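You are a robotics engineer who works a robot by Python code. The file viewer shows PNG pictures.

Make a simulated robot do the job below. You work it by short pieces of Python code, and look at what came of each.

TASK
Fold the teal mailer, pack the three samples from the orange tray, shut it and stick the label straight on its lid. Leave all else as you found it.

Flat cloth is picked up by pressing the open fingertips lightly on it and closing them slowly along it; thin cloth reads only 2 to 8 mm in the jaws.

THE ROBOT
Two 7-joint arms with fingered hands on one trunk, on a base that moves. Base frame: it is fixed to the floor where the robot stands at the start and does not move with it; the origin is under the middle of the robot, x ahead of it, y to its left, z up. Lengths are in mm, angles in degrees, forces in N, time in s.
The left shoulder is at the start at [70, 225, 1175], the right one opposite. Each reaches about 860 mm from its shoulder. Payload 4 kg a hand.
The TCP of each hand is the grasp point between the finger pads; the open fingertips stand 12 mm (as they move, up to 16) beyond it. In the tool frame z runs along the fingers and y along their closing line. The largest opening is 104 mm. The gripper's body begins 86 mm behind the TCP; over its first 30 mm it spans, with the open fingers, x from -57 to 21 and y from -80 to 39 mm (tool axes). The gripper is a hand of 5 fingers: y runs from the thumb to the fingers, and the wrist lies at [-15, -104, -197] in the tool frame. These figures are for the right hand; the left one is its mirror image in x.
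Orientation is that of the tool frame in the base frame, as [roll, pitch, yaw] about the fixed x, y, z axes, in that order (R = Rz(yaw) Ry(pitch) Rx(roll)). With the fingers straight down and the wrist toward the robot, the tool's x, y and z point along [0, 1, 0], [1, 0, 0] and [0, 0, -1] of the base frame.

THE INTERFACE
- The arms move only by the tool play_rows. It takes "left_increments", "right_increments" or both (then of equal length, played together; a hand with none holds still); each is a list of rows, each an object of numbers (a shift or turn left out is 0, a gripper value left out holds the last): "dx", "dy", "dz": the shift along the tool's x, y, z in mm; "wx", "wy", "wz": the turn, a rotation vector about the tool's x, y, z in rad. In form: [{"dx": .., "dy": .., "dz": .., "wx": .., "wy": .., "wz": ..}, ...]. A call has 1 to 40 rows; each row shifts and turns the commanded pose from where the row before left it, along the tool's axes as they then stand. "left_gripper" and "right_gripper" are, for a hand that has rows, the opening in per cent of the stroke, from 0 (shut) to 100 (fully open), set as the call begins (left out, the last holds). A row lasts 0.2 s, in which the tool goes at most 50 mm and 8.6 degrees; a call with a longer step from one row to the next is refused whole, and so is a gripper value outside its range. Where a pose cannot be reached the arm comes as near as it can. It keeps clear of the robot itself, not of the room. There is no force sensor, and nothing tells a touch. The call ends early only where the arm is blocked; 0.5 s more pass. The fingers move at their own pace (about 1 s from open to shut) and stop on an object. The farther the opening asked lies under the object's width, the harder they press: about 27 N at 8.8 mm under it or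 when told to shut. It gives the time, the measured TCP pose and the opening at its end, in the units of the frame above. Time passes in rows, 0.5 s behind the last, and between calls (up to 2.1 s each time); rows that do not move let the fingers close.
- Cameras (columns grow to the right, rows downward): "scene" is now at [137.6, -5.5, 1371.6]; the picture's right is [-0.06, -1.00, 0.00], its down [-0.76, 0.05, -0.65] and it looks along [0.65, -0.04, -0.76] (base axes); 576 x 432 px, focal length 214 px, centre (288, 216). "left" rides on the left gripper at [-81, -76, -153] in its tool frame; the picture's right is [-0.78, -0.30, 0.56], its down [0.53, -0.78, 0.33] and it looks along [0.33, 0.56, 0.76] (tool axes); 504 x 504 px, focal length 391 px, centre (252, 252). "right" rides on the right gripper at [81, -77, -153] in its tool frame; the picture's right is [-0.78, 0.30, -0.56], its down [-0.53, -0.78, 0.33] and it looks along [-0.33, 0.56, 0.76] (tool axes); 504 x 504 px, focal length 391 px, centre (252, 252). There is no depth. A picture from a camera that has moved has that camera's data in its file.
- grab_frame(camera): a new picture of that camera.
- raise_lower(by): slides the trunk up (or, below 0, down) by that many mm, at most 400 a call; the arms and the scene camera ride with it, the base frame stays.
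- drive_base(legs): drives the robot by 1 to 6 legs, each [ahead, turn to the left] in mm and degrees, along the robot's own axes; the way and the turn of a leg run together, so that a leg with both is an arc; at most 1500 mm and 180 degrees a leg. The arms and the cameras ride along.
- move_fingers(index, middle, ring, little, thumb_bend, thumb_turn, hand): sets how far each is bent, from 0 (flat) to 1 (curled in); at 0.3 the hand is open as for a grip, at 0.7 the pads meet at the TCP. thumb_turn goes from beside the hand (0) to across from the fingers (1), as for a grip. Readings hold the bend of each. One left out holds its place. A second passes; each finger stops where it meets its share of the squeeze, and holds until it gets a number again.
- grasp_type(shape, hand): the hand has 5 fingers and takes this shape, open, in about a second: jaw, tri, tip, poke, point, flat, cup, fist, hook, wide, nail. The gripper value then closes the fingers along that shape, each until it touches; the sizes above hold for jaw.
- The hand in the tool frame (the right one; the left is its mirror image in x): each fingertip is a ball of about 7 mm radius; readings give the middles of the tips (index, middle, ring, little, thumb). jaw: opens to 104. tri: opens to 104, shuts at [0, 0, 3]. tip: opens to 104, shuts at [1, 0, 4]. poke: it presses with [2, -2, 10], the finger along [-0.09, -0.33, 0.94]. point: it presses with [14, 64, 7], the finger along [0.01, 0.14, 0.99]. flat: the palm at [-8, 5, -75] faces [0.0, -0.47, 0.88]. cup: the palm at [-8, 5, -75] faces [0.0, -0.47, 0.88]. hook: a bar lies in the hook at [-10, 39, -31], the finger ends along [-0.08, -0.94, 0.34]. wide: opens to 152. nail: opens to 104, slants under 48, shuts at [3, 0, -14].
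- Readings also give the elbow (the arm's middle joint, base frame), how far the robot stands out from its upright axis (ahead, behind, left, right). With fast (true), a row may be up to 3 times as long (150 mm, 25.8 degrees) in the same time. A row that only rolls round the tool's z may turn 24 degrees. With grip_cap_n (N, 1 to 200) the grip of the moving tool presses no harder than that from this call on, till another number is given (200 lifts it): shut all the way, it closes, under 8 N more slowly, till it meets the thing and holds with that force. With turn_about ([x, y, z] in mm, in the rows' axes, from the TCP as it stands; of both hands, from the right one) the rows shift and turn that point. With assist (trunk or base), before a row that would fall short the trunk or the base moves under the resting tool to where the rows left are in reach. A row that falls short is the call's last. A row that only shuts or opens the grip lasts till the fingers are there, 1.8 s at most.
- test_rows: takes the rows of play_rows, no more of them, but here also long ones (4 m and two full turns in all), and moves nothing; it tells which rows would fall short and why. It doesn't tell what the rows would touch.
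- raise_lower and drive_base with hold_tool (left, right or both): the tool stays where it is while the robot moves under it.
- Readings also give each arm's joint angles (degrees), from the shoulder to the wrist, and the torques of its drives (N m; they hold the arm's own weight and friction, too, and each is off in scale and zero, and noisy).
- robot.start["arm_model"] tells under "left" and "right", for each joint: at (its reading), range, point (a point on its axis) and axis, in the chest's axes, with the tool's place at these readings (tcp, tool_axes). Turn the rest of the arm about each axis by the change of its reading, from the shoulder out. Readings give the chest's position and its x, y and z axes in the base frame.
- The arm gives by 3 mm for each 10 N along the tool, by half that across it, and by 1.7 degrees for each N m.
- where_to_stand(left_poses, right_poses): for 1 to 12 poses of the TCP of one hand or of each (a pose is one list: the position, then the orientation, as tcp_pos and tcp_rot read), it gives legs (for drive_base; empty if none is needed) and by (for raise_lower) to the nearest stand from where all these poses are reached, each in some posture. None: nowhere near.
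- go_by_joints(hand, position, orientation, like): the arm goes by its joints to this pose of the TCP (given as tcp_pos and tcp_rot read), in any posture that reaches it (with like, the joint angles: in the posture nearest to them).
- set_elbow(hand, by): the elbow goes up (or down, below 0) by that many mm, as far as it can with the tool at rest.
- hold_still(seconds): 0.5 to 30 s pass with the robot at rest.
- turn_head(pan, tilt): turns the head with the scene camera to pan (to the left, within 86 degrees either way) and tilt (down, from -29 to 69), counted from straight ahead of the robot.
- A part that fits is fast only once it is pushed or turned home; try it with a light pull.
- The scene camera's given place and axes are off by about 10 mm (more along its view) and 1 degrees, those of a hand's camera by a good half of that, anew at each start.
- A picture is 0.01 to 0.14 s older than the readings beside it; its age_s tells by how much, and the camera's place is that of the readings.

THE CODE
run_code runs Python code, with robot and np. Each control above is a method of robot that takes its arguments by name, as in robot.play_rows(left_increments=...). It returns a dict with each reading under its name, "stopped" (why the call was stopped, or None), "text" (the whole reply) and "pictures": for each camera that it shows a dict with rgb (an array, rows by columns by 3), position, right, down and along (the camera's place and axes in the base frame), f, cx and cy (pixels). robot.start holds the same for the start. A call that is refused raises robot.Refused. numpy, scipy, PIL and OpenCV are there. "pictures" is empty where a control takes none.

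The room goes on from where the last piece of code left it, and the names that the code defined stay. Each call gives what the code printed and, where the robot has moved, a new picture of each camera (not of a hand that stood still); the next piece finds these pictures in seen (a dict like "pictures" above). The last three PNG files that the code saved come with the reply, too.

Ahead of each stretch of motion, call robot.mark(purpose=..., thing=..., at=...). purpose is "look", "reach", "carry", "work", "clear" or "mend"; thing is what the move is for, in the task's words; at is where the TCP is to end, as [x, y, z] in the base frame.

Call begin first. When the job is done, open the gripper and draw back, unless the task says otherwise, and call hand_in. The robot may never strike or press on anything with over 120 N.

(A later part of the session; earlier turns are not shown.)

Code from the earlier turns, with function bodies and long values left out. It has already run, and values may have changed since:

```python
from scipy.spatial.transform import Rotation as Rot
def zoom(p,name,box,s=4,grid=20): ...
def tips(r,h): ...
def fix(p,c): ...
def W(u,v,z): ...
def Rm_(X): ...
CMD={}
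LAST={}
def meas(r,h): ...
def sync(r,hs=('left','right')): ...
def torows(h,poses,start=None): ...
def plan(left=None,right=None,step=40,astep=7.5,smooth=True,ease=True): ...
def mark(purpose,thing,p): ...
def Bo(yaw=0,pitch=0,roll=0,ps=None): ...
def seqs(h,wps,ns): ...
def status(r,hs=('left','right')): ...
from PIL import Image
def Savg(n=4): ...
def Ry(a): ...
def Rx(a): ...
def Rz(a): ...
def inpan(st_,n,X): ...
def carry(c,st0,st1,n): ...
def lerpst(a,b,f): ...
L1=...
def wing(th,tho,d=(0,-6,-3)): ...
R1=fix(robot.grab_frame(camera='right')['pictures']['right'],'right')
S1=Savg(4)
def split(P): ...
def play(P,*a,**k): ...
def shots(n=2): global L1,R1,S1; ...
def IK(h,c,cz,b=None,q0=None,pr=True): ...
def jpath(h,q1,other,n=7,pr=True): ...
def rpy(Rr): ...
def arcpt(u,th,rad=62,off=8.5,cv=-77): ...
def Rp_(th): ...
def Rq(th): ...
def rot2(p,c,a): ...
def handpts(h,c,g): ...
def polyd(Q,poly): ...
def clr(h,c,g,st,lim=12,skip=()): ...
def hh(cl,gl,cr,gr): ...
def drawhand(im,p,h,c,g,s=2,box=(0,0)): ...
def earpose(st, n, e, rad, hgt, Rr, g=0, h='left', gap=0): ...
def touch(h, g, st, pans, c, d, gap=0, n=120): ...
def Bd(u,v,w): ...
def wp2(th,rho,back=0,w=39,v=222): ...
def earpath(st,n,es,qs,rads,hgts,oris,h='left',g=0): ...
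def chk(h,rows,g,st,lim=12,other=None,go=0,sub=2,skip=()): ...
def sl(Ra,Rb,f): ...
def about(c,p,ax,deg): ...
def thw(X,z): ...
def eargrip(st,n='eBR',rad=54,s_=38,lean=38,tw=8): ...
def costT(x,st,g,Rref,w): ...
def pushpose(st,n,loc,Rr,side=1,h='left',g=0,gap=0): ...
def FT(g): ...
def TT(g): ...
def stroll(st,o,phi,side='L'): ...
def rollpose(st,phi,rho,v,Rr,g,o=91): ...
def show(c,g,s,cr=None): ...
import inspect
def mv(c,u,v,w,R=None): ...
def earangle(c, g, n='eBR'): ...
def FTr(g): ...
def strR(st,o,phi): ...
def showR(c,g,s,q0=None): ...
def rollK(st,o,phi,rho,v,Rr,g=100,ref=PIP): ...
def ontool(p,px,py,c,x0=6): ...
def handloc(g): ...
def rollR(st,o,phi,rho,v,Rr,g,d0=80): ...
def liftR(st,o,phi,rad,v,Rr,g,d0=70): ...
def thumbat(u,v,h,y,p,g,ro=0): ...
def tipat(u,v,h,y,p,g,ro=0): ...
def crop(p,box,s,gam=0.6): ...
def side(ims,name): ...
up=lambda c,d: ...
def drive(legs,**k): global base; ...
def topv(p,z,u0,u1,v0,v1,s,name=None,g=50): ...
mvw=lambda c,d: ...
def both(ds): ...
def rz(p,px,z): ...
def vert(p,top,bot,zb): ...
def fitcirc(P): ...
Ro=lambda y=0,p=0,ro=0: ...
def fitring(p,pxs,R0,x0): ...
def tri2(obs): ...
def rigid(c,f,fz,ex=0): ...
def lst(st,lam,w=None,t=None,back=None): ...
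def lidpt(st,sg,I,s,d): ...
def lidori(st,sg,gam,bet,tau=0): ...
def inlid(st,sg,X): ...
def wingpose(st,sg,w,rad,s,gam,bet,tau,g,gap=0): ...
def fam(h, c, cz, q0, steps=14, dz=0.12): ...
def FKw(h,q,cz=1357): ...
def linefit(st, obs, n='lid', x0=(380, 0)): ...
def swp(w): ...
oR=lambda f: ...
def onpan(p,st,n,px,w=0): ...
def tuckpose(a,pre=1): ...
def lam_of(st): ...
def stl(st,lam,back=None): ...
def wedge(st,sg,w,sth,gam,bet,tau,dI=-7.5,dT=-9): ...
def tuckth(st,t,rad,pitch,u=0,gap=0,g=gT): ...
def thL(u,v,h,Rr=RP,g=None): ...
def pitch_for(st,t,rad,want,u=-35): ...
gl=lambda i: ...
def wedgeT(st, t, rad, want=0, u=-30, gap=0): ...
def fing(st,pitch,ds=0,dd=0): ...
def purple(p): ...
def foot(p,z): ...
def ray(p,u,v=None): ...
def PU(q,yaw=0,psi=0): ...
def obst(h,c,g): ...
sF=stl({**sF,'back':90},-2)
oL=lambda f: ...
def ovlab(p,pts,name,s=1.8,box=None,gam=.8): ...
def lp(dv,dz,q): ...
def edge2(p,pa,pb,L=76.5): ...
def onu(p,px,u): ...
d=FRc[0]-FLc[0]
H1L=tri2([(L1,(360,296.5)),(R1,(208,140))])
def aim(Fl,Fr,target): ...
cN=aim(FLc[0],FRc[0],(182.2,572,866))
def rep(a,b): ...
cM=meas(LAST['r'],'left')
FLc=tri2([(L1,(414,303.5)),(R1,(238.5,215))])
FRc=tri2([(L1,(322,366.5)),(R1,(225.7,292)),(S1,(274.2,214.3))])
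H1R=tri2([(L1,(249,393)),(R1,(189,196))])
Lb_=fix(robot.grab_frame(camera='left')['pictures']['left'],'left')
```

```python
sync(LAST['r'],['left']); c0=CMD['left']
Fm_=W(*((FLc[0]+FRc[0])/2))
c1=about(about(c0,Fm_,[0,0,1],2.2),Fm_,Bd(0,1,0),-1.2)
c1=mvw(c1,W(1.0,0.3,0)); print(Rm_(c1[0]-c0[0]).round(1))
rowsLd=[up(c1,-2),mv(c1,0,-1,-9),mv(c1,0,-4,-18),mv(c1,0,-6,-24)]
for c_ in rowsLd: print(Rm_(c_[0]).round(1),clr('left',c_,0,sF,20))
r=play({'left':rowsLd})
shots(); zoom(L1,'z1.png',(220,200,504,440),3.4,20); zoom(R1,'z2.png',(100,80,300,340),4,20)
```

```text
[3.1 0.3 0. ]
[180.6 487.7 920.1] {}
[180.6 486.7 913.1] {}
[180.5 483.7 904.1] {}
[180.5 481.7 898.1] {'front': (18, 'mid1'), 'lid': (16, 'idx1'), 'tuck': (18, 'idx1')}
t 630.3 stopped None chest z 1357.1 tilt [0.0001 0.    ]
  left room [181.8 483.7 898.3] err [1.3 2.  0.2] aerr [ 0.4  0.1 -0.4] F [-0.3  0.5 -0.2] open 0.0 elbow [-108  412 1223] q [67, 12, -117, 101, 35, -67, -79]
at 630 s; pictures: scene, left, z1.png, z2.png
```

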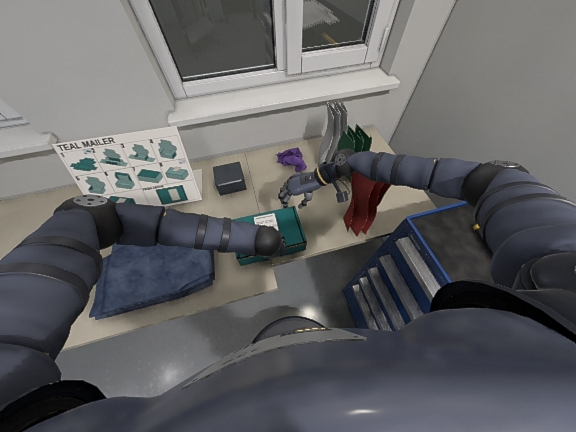

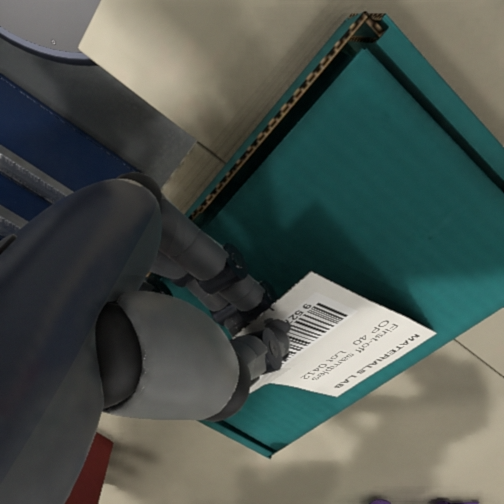

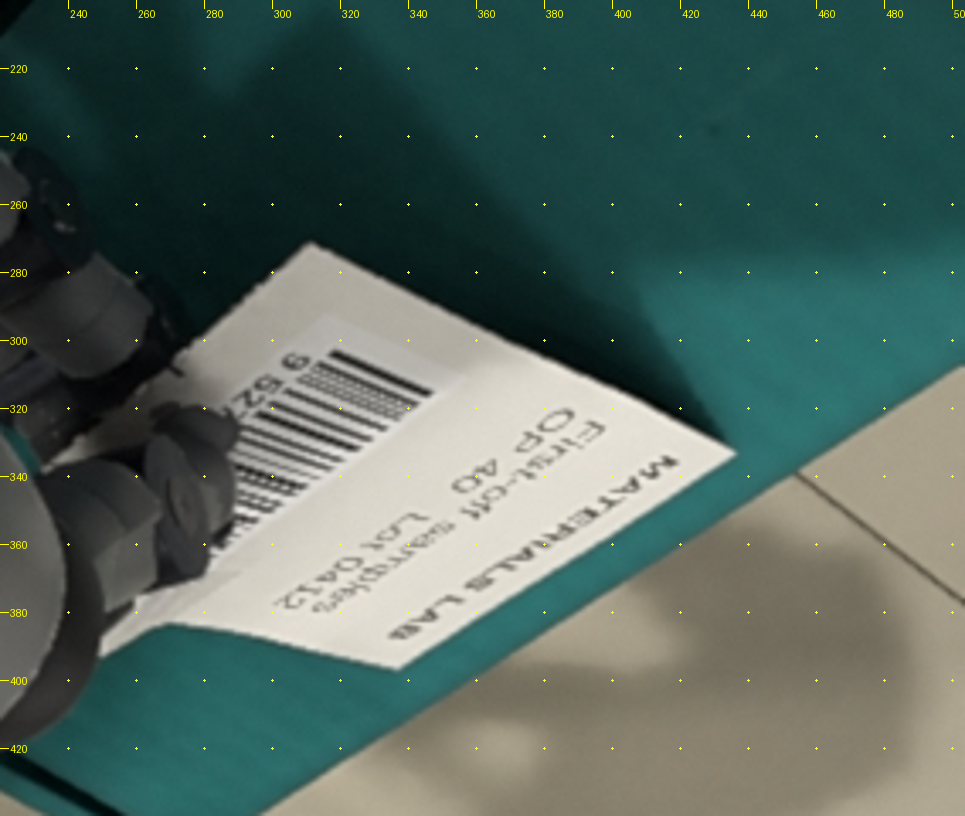

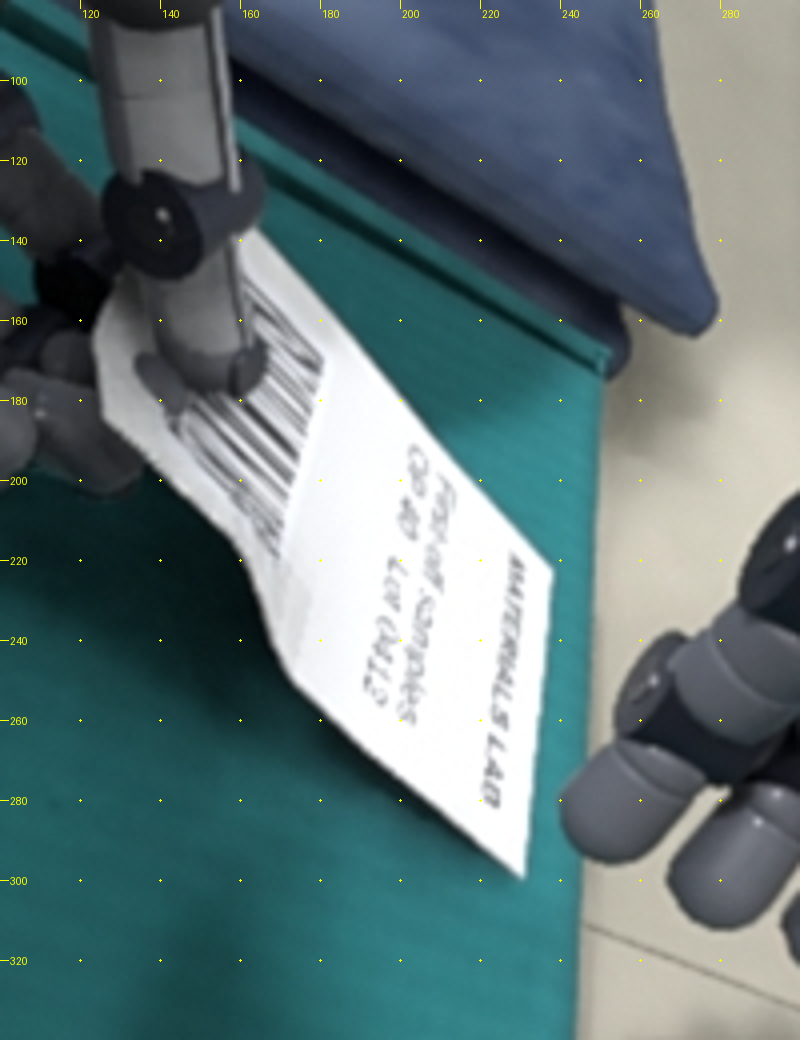

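```python
FLc=tri2([(L1,(436.8,333.3)),(R1,(238.5,222.5))]); FRc=tri2([(L1,(337.3,397)),(R1,(231,299.7))]); rep(FLc,FRc)
def hd(p,a,b,z=860):
    A,B=rz(p,a,z),rz(p,b,z); d=B-A; return A[:2].round(1),B[:2].round(1),round((np.degrees(np.arctan2(d[1],d[0]))+45)%90-45,1)
print('R label',hd(R1,(238.5,222.5),(231,299.7)),'lid',hd(R1,(250.5,175),(243.3,335)))
print('L label',hd(L1,(436.8,333.3),(337.3,397)),'lid',hd(L1,(502,307.5),(296,439.5)))
print(tri2([(L1,(268,383.5)),(R1,(172,250))]),tri2([(L1,(249,394)),(R1,(159,216))]))
from scipy import ndimage as ni
def lineedge(p,a,b,n=25,w=4):
    a,b=np.array(a,float),np.array(b,float); t=(b-a)/np.linalg.norm(b-a); nn=np.array([-t[1],t[0]]); G=p['rgb'][...,0].astype(float); o=[]
    for f in np.linspace(.08,.92,n):
        c=a+(b-a)*f; s=np.arange(-w,w+.01,.25); P_=c+s[:,None]*nn; v=ni.map_coordinates(G,[P_[:,1]-.5,P_[:,0]-.5],order=1); g=np.abs(np.gradient(v))**2; o.append(c+nn*(s@g/g.sum()))
    return np.array(o)
def hd2(p,a,b,z=860):
    X=np.array([rz(p,q,z)[:2] for q in lineedge(p,a,b)]); d=np.linalg.svd(X-X.mean(0))[2][0]; return X.mean(0).round(1),round((np.degrees(np.arctan2(d[1],d[0]))+45)%90-45,2)
print(hd2(R1,(238.5,222.5),(231,299.7)),hd2(R1,(250.3,185),(247,250)),hd2(L1,(436.8,333.3),(337.3,397)),hd2(L1,(502,307.5),(296,439.5)))
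```

```text
(array([144.3, 579.9, 860.1]), [[1.1, 0.9], [-0.8, 0.2]]) (array([220. , 577.2, 859.7]), [[0.2, 0.2], [-0.2, 0.0]]) len 75.7 heading -2.0 roll -0.3
R label (array([143.5, 580.8]), array([220.1, 577.2]), np.float64(-2.7)) lid (array([ 74.8, 592.4]), array([243.9, 588.7]), np.float64(-1.2))
L label (array([144.3, 579. ]), array([219.8, 576.7]), np.float64(-1.7)) lid (array([110.3, 589.6]), array([271.3, 588. ]), np.float64(-0.6))
(array([218.9, 517.5, 882.7]), [[0.3, 0.3], [-0.4, 0.0]]) (array([214.3, 500.2, 900.5]), [[-1.4, -1.2], [1.6, -0.0]])
(array([184.2, 578.8]), np.float64(-2.62)) (array([130.7, 591.5]), np.float64(-0.67)) (array([180.2, 578. ]), np.float64(-2.27)) (array([182.6, 589.4]), np.float64(-0.54))
at 630 s; pictures: none, as the robot has not moved
```

```python
sync(LAST['r']); c0=CMD['left']
c2=mv(about(c0,W(182,578,860),[0,0,1],1.3),-0.5,-7,-10); print(Rm_(c2[0]).round(1),clr('left',c2,0,sF,20))
gW_=20
def pr(u,v,z,yaw=92,pitch=0,roll=0,g=gW_):   # middle between index, middle finger and thumb at (u,v); z = height of tips' centres
    Rr=Bo(yaw,pitch,roll); return (W(u,v,z)-Rr@np.array([-4,0,4.]),Rr)
cT=pr(182,549,867.5); print([Rm_(cT[0]+cT[1]@x).round(1).tolist() for x in ([6,17,4],[-11,17,4],[-28,18,0],[0,-18,3])])
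P=plan(right=[(W(225,549,905),sl(CMD['right'][1],cT[1],.7)),up(cT,18),up(cT,8)],step=30)
print([hh(c2,0,c_,gW_) for c_ in P['right']+[cT]])
Ll=seqs('left',[c2],[2]); Ll+=[c2]*(len(P['right'])-2)
t=robot.test_rows(left_increments=torows('left',Ll+[c2]),right_increments=torows('right',P['right']+[up(cT,-6)])); print(t['text'][:150])
```

```text
[183.3 476.7 888.3] {'front': (7, 'mid1'), 'lid': (6, 'idx1'), 'tuck': (8, 'idx1')}
[[165.2, 538.7, 867.5], [164.9, 555.7, 867.5], [163.6, 572.7, 871.5], [200.1, 545.3, 868.5]]
[(83, 'thT', 'idx2'), (65, 'thT', 'idx2'), (51, 'thT', 'idx2'), (43, 'thT', 'idx2'), (43, 'thT', 'idx2'), (46, 'thT', 'idx2'), (47, 'thT', 'idx1')]
every row is in reach
left fingertips at the last pose, as now bent (base frame): [[499.0, 108.0, 883.0], [504.0, 93.0, 884.0], [510.0, 76.0, 888.0],
at 630 s; pictures: scene
```

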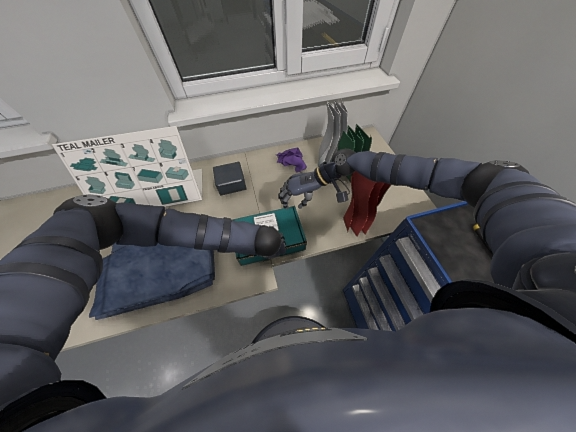

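```python
cT=pr(182,554,867.5)
P=plan(right=[(W(225,552,908),sl(CMD['right'][1],cT[1],.7)),up(cT,24),up(cT,14)],step=30)
Ll=seqs('left',[c2],[3]); Ll+=[c2]*(len(P['right'])-3)
mark('work','label, pressed onto the lid',cT[0])
r=play({'left':Ll,'right':P['right']},rg=gW_)
shots(); zoom(L1,'z1.png',(220,200,504,440),3.4,20); zoom(R1,'z2.png',(0,100,400,460),2.4,20)
```

```text
t 631.9 stopped None chest z 1357.3 tilt [0.0001 0.    ]
  left room [181.9 476.8 889.1] err [-1.4  0.1  0.8] aerr [-0.   0.   0.3] F [-0.1 -0.1 -0. ] open 0.0 elbow [-102  409 1215] q [66, 11, -117, 100, 34, -68, -77]
  right room [180.1 549.1 884.6] err [-2.  -0.9 -0.9] aerr [ 0.3 -0.2  0.4] F [-1.1  0.  -0.3] open 21.2 elbow [ 489  365 1206] q [62, 20, -93, 67, 104, -44, -62]
at 632 s; pictures: scene, right, left, z1.png, z2.png
```

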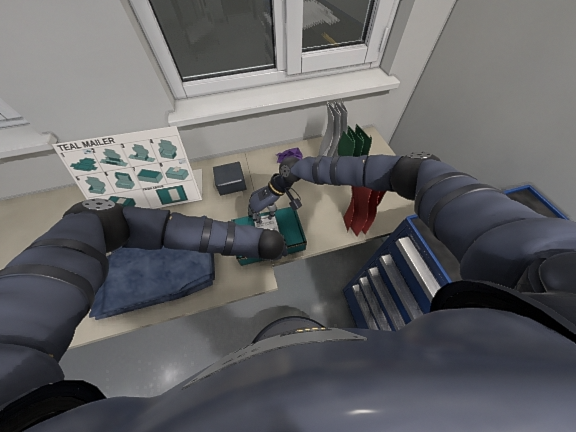

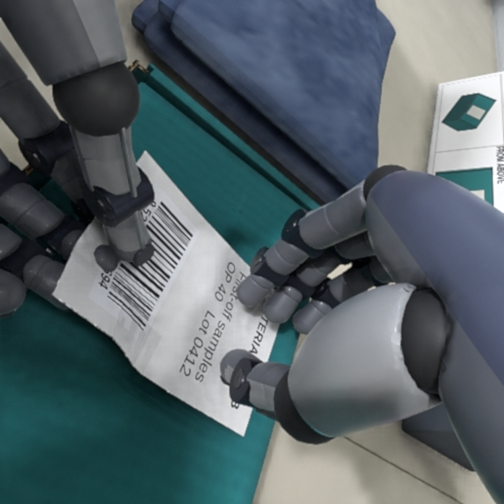

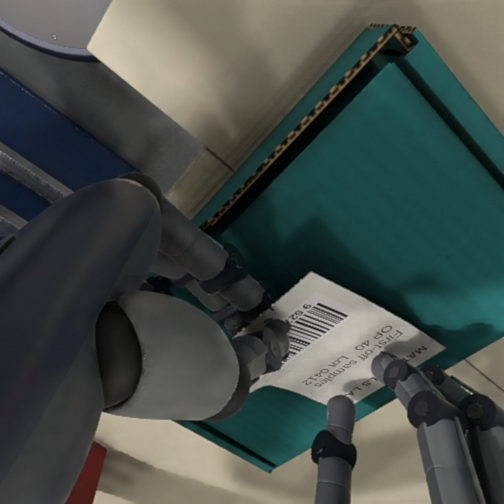

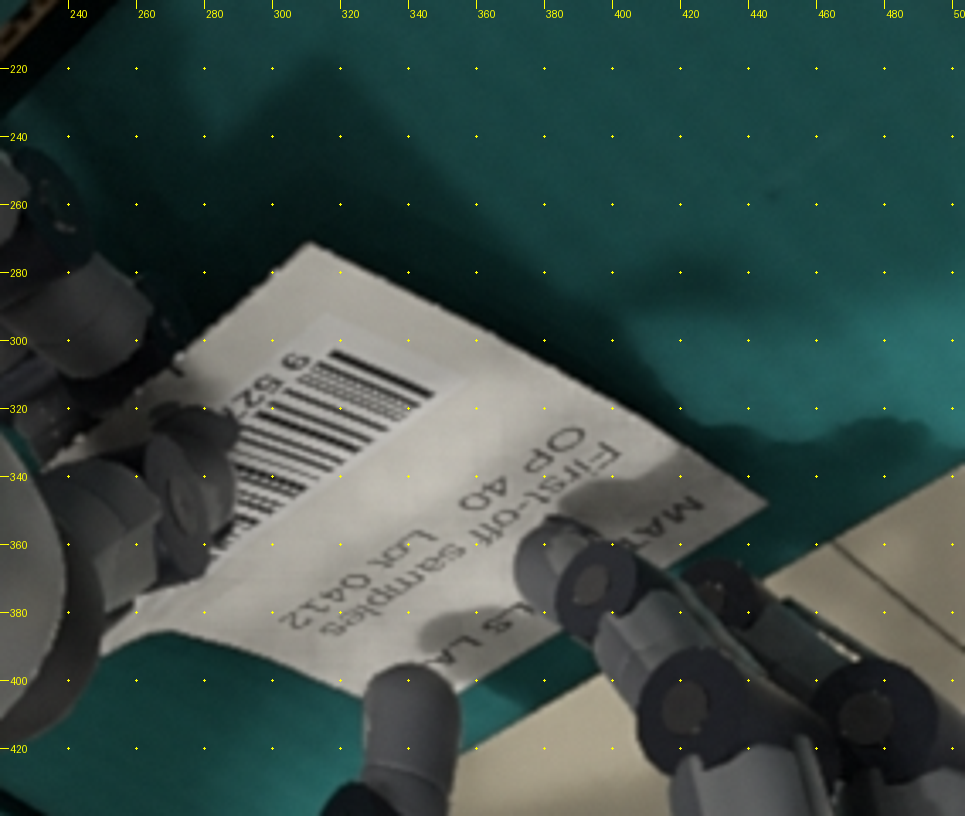

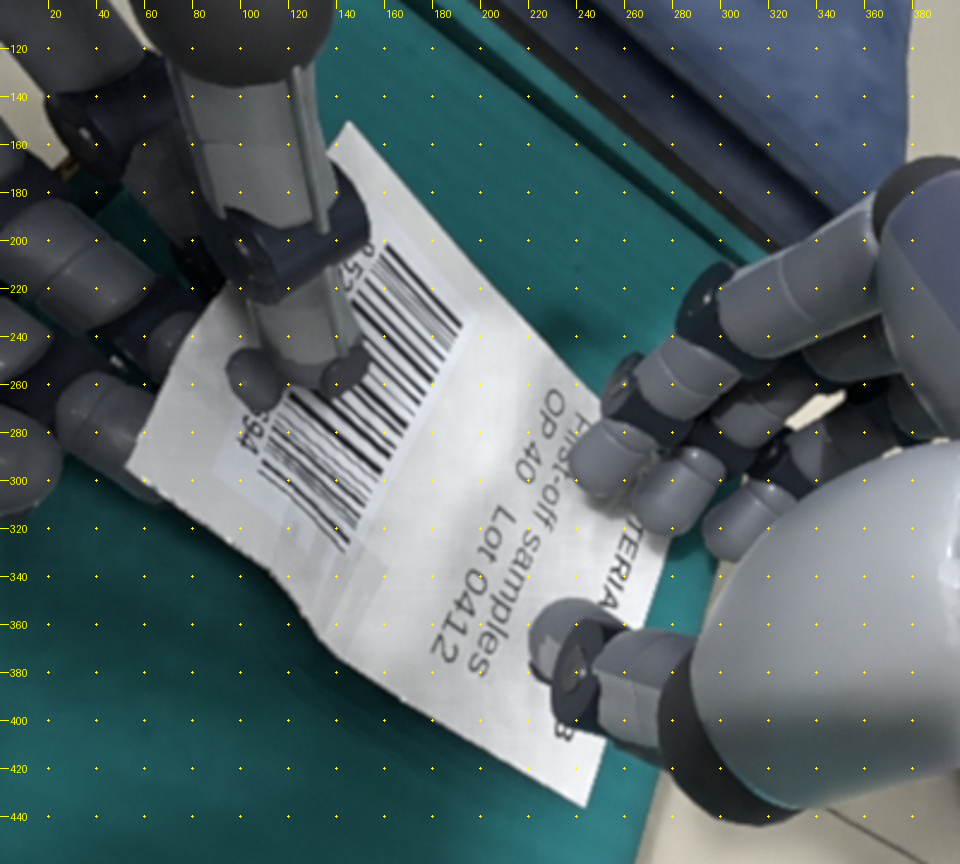

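```python
print(hd(R1,(243.5,436),(279,325)), hd(R1,(275,420),(300,335)), hd(R1,(266,455),(300,335)), 'left wall',hd(R1,(170,103),(302,212)))
print(rz(L1,(446,348),860).round(1),rz(R1,(243.5,436),860).round(1), hd(L1,(446,348),(358,402)), hd(L1,(502,337),(272,470)))
NL=tri2([(L1,(311,271.3)),(R1,(145,150))]); print('near left',NL)
print(tri2([(L1,(268,385.5)),(R1,(138,372))]))
```

```text
(array([219.1, 575.1]), array([159.1, 575.8]), np.float64(-0.7)) (array([205.7, 590. ]), array([157. , 591.2]), np.float64(-1.5)) (array([222.1, 590.3]), array([157. , 591.2]), np.float64(-0.8)) left wall (array([ 76.3, 461.2]), array([ 77.9, 567. ]), np.float64(-0.8))
[141.5 573.9 860. ] [219.1 575.1 860. ] (array([141.5, 573.9]), array([204.1, 573.9]), np.float64(-0.0)) (array([116.9, 588.4]), array([295.9, 586.6]), np.float64(-0.6))
near left (array([142. , 466.1, 891.8]), [[0.8, 0.4], [-0.9, -0.1]])
(array([218.6, 512.3, 873.8]), [[-0.3, -0.2], [0.5, -0.0]])
at 632 s; pictures: none, as the robot has not moved
```

```python
CMD['right']=(CMD['right'][0]+W(-1.5,-.7,-.7),CMD['right'][1])
cT=pr(181,553,867.5)
r=play({'right':[up(cT,5),up(cT,-2),up(cT,-6)]}); status(r,['left'])
print(np.array([Rm_(x) for x in tips(r,'right')]).round(1))
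shots(); zoom(L1,'z1.png',(220,200,504,440),3.4,20); zoom(R1,'z2.png',(0,100,400,460),2.4,20)
```

```text
t 633.0 stopped None chest z 1357.6 tilt [-0.0005 -0.0005]
  right room [183.  549.3 870.1] err [2.  0.3 4.6] aerr [0.3 0.  0.4] F [ 0.5 -1.3 10. ] open 23.0 elbow [ 482  364 1197] q [60, 19, -94, 64, 106, -44, -66]
t 633.0 stopped None chest z 1357.6 tilt [-0.0005 -0.0005]
  left room [181.8 477.  889.1] err [-1.5  0.2  0.8] aerr [-0.   0.   0.4] F [-0.8  0.5  0.6] open 0.0 elbow [-102  409 1215] q [66, 11, -117, 99, 34, -68, -77]
[[166.6 542.4 866. ]
 [167.  560.  866.9]
 [164.3 576.2 868.9]
 [162.7 591.3 883.1]
 [202.2 549.6 867.5]]
at 633 s; pictures: scene, right, z1.png, z2.png
```

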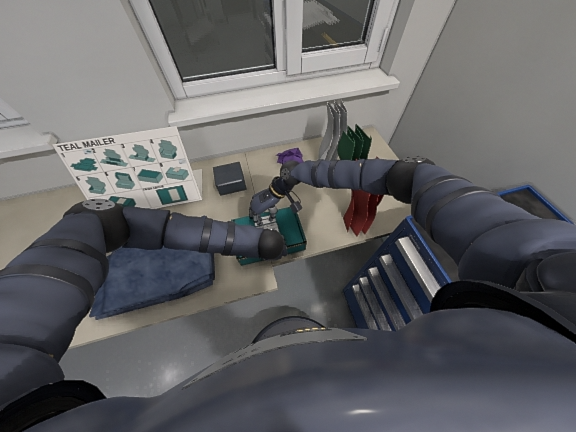

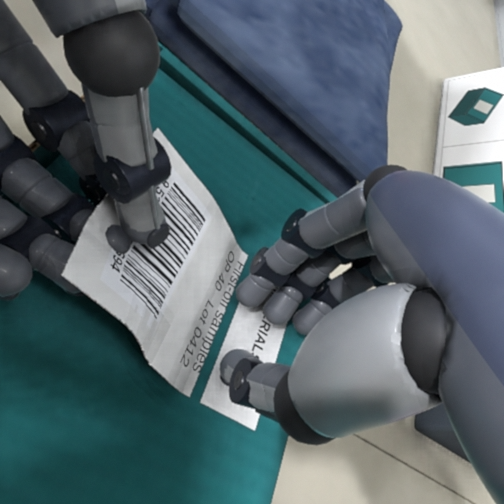

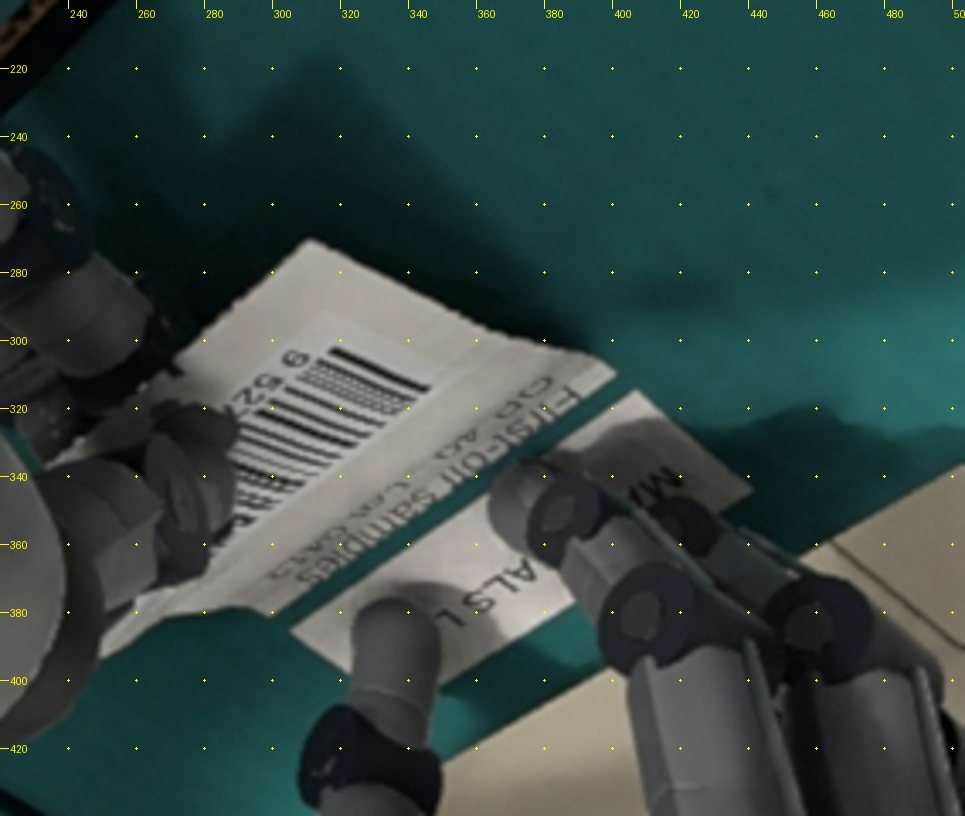

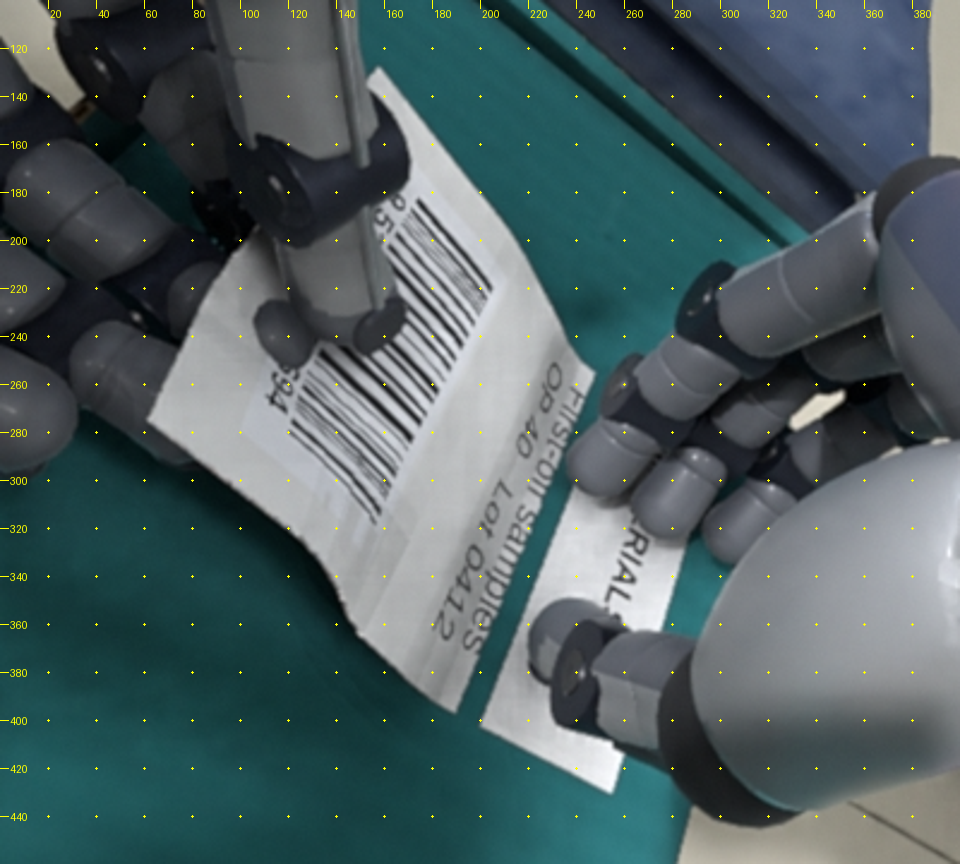

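```python
c0=CMD['left']
outL=[c0,c0,mv(c0,0,-9,0.5),mv(c0,0,-24,4)]
sv=CMD['left']; CMD['left']=outL[-1]; P=plan(left=[mv(c0,-15,-50,25),mv(c0,-120,-55,75)],step=36); CMD['left']=sv
outL+=P['left']
print([(hh(c_,14,CMD['right'],20)[0],obst('left',c_,14).get('box')) for c_ in outL])
t=robot.test_rows(left_increments=torows('left',outL)); print(t['text'][:100]); assert 'short' not in t['text']
mark('clear','label',outL[-1][0])
r=play({'left':outL},lg=15)
shots(); zoom(R1,'z2.png',(0,100,400,460),2.4,20); zoom(S1,'z3.png',(222,185,316,275),10,10)
```

```text
[(48, (0, 'idx1')), (48, (0, 'idx1')), (56, (1, 'idx1')), (69, (5, 'idx2')), (76, (13, 'idx2')), (84, None), (87, None), (97, None), (113, None), (122, None)]
every row is in reach
left fingertips at the last pose, as now bent (base frame): [[390.0, 181.0, 95
t 637.0 stopped None chest z 1357.4 tilt [-0.0008 -0.0006]
  left room [ 60.7 424.9 961.7] err [-1.5  0.9 -1.6] aerr [0.  0.1 0.5] F [-0.4 -0.5  1.1] open 16.8 elbow [-224  387 1268] q [74, 34, -122, 130, 28, -75, -73]
at 637 s; pictures: scene, left, z2.png, z3.png
```

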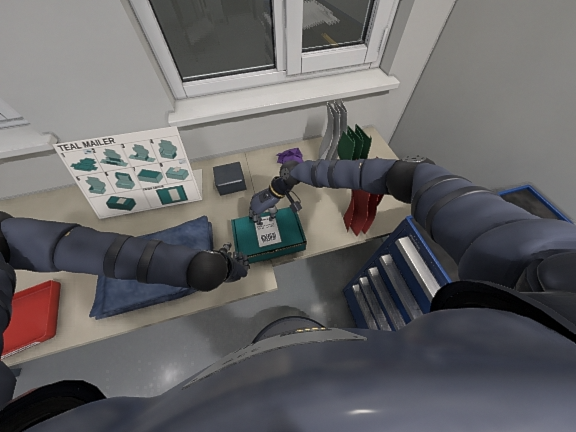

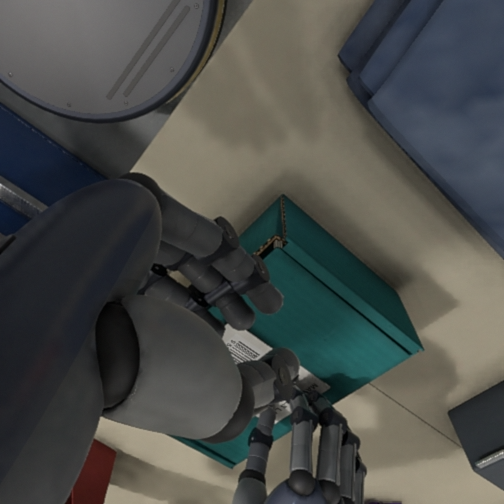

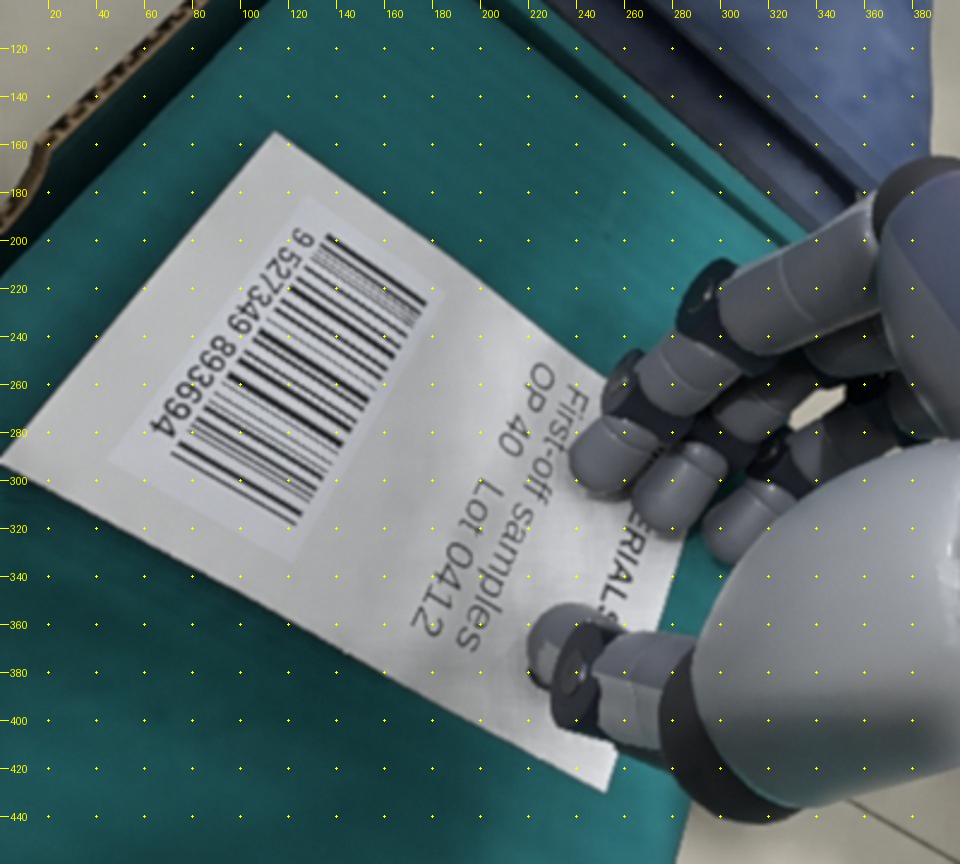

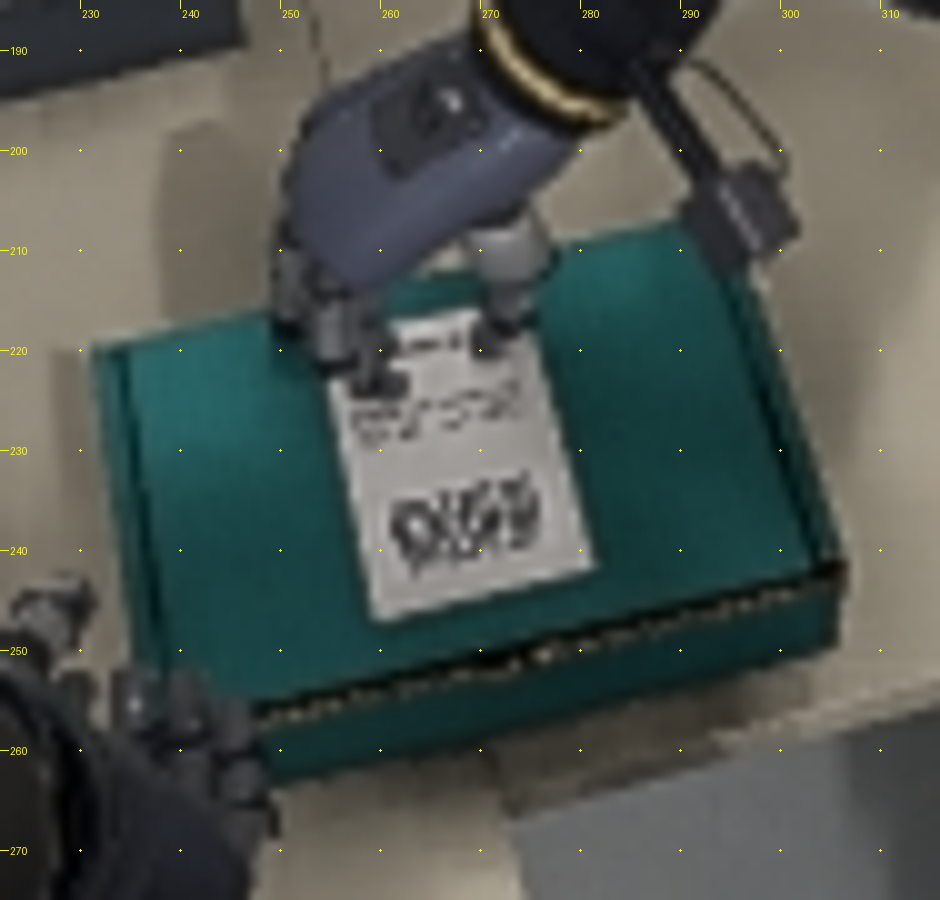

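```python
def tap(v,zs): 
    c_=pr(180.5,v,zs+7.5); return c_
t1=tap(517,858.8); t2=tap(478,857.3); t0=pr(181,553,867.5)
rows=[up(t0,2),mv(t0,0,-8,9),mv(t1,0,6,9),up(t1,2),up(t1,-5),up(t1,-7),up(t1,-7)]
mark('work','label, pressed onto the lid',t1[0])
r=play({'right':rows}); print(np.array([Rm_(x) for x in tips(r,'right')]).round(1).tolist())
rows=[up(t1,2),mv(t1,0,-8,9),mv(t2,0,6,9),up(t2,2),up(t2,-5),up(t2,-7),up(t2,-7)]
print(hh(CMD['left'],15,t2,20))
mark('work','label, pressed onto the lid',t2[0])
r=play({'right':rows}); print(np.array([Rm_(x) for x in tips(r,'right')]).round(1).tolist())
shots(); zoom(S1,'z3.png',(222,185,316,275),10,10); zoom(L1,'z1.png',(150,180,440,480),3.2,20)
```

```text
t 638.6 stopped None chest z 1358.4 tilt [-0.0012 -0.0009]
  right room [182.9 513.1 869.3] err [2.3 0.1 6. ] aerr [ 0.5 -0.2  0.1] F [ 0.9 -0.9 13.2] open 22.1 elbow [ 505  354 1199] q [60, 23, -96, 74, 100, -40, -57]
[[166.4, 506.8, 864.5], [164.8, 523.9, 867.2], [164.3, 540.1, 868.2], [162.7, 555.1, 882.4], [201.7, 513.5, 866.2]]
(63, 'ringT', 'idx0')
t 640.1 stopped None chest z 1358.2 tilt [-0.0011 -0.0007]
  right room [183.8 475.2 868.6] err [3.3 1.2 6.8] aerr [ 0.5 -0.2  0.1] F [ 0.7 -0.1 10. ] open 22.0 elbow [ 525  346 1206] q [60, 27, -101, 83, 94, -35, -48]
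[[167.3, 468.9, 863.8], [165.7, 486.0, 866.5], [165.3, 502.2, 867.5], [163.6, 517.2, 881.7], [202.6, 475.6, 865.5]]
at 640 s; pictures: scene, right, z3.png, z1.png
```

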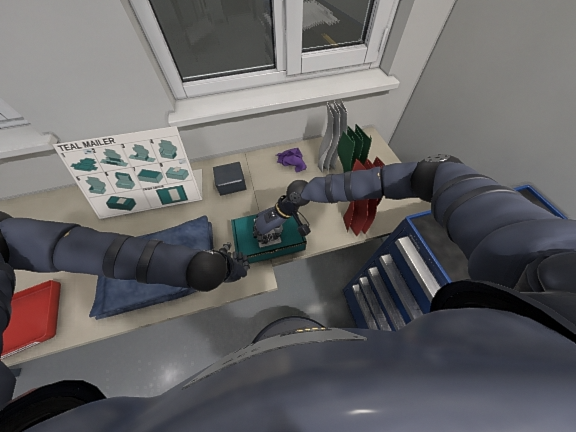

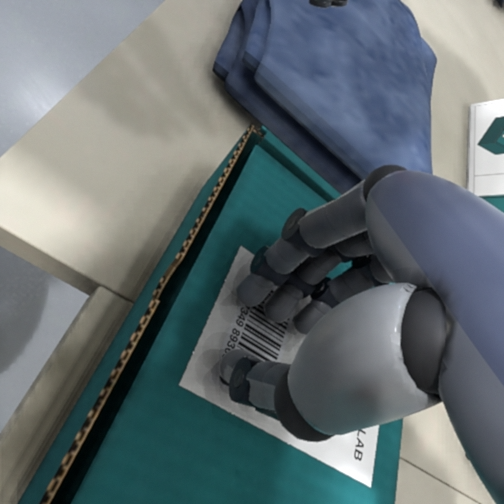

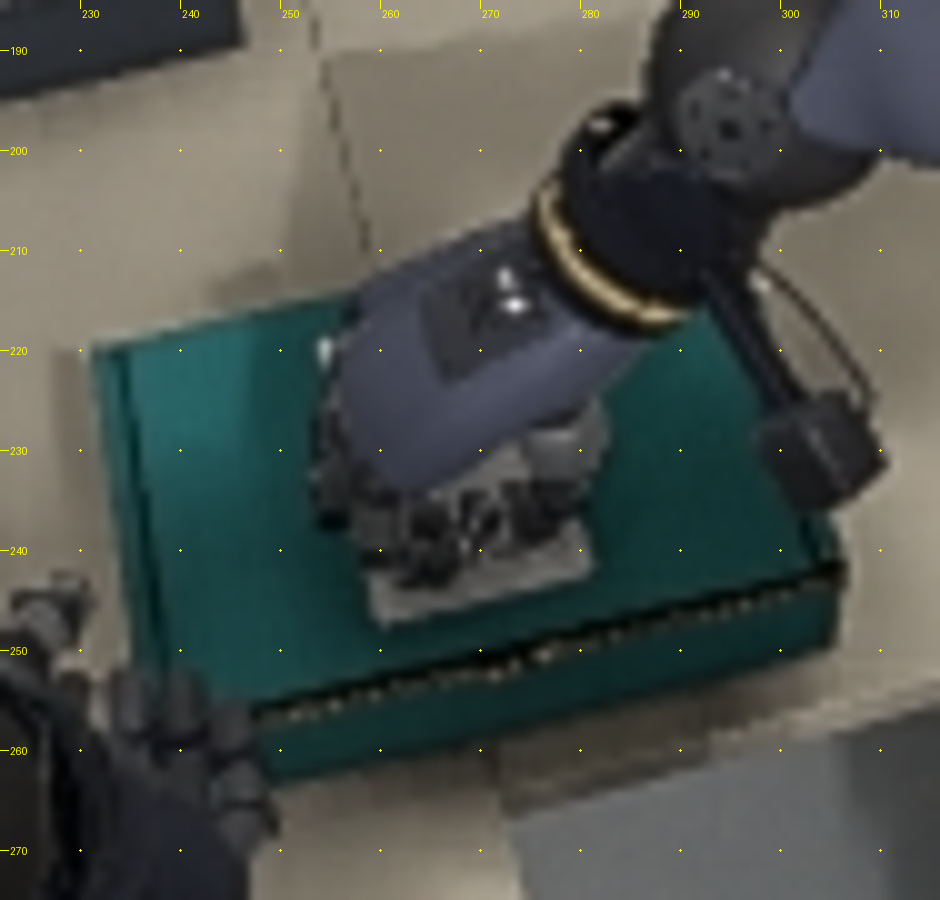

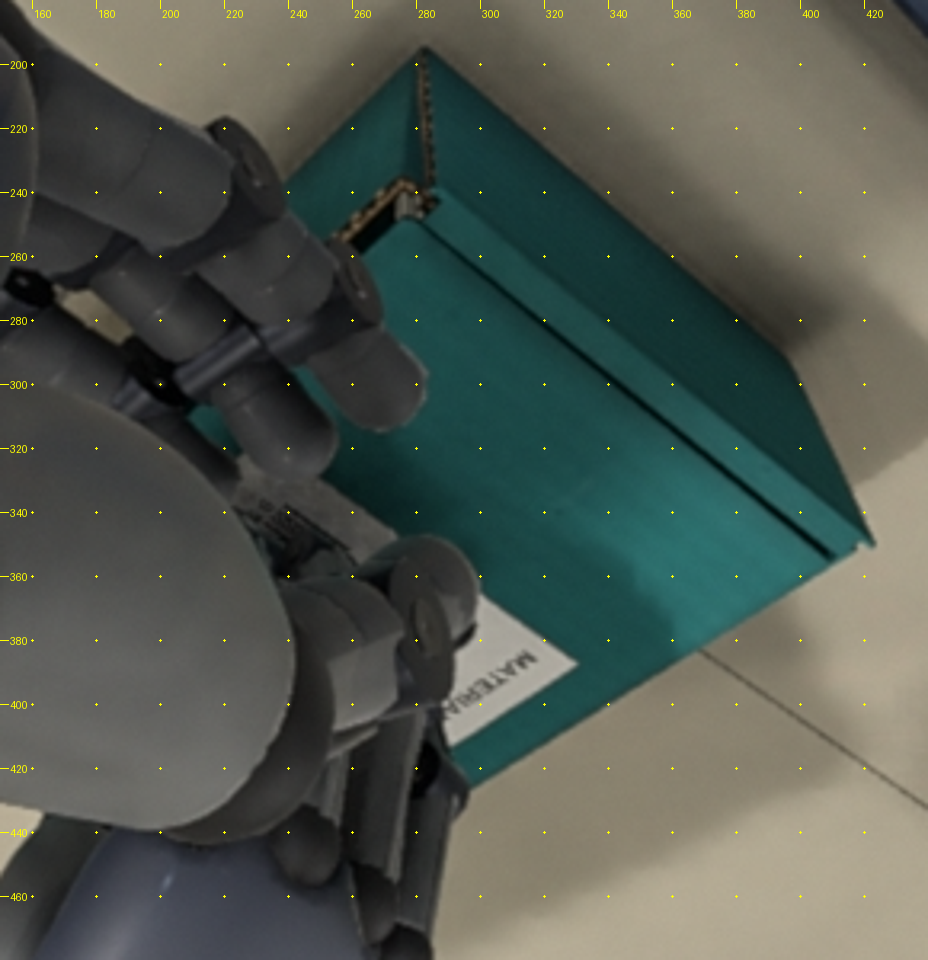

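```python
def tapP(v,zs): return pr(178,v,zs+7.5,pitch=1.5)
a3=up(tapP(478,857.3),-5)
r=play({'right':[a3]*4},rg=54); print(np.array([Rm_(x) for x in tips(r,'right')]).round(1).tolist())
shots(); zoom(S1,'z3.png',(222,185,316,275),10,10)
```

```text
t 641.4 stopped None chest z 1358.1 tilt [-0.0004 -0.0002]
  right room [180.5 476.5 867.6] err [2.3 2.5 3.8] aerr [ 0.4 -0.4 -0. ] F [-0.1  0.2  4.7] open 61.7 elbow [ 525  343 1202] q [60, 27, -100, 83, 95, -35, -51]
[[144.9, 470.1, 864.1], [144.6, 487.0, 864.5], [145.7, 502.2, 869.1], [143.0, 519.2, 880.7], [223.4, 476.9, 864.0]]
at 641 s; pictures: scene, right, z3.png
```

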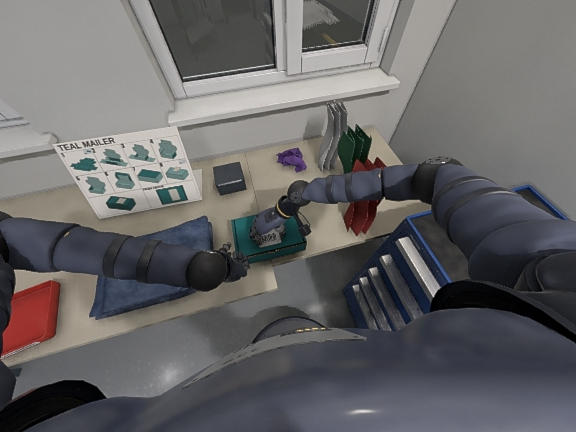

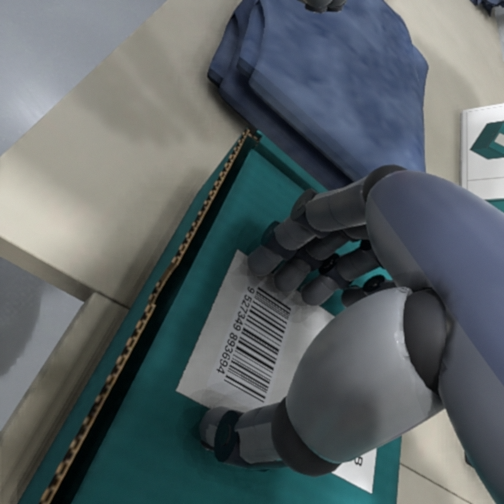

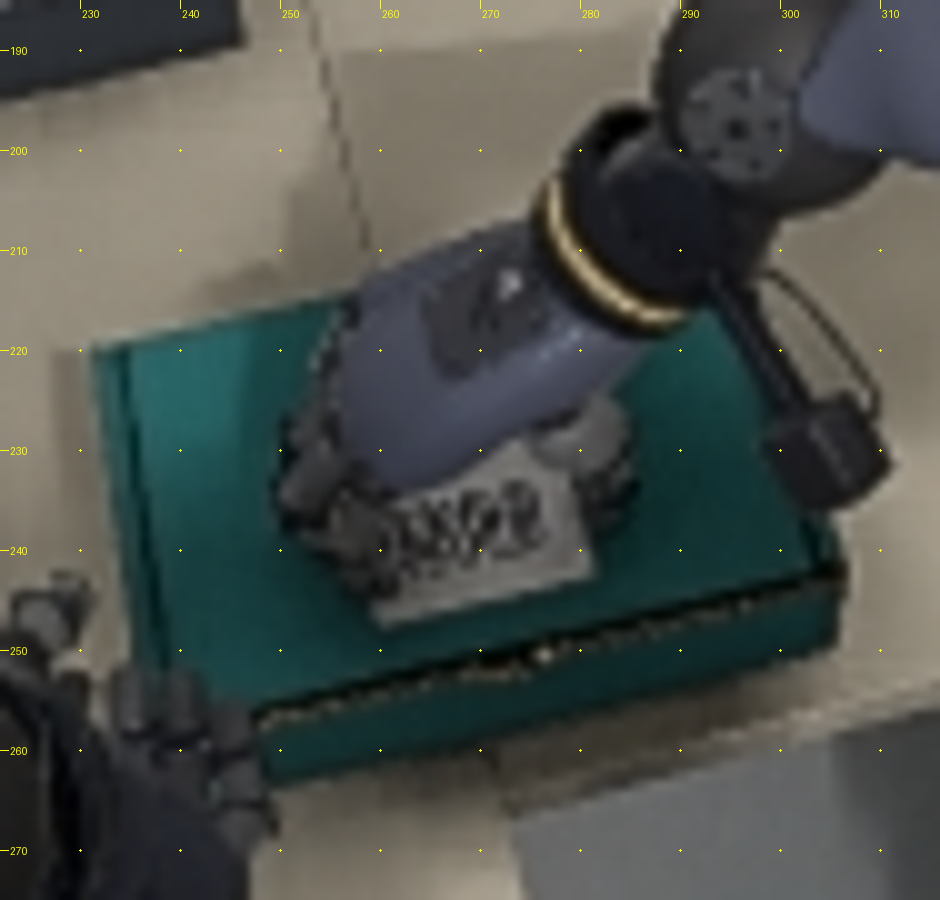

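```python
shots()
status()
import inspect
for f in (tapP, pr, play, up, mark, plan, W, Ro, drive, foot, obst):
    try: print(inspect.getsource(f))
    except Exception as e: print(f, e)
from PIL import Image
Image.fromarray(S1['rgb']).resize((1152,864)).save('s.png')
Image.fromarray(R1['rgb']).save('r.png')
Image.fromarray(L1['rgb']).save('l.png')
```

```text
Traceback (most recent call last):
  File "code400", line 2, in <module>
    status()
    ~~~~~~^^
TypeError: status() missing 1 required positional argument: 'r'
at 641 s; pictures: none, as the robot has not moved
```

```python
try: status(LAST['r'])
except Exception as e: print(e)
from PIL import Image
Image.fromarray(S1['rgb']).resize((1152,864)).save('s.png')
Image.fromarray(R1['rgb']).save('r.png')
Image.fromarray(L1['rgb']).save('l.png')
print(CMD)
```

```text
t 641.4 stopped None chest z 1358.1 tilt [-0.0004 -0.0002]
  left room [ 60.2 424.3 962.2] err [-2.   0.2 -1.1] aerr [0.  0.1 0.4] F [-0.4 -0.1  0.6] open 16.8 elbow [-227  388 1268] q [74, 34, -122, 130, 28, -75, -73]
  right room [180.5 476.5 867.6] err [2.3 2.5 3.8] aerr [ 0.4 -0.4 -0. ] F [-0.1  0.2  4.7] open 61.7 elbow [ 525  343 1202] q [60, 27, -100, 83, 95, -35, -51]
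{'left': (array([391.38410943, 174.65592744, 963.3       ]), array([[ 0.36805671, -0.46017882,  0.80794165],
       [-0.92960514, -0.20006079,  0.30953185],
       [ 0.01919744, -0.86499198, -0.50141831]])), 'right': (array([495.68017542, 103.55123044, 863.7986293 ]), array([[-0.83580736, -0.54883468, -0.01437174],
       [-0.54902282,  0.83552095,  0.02187889],
       [ 0.        ,  0.02617695, -0.99965732]]))}
at 641 s; pictures: s.png, r.png, l.png
```

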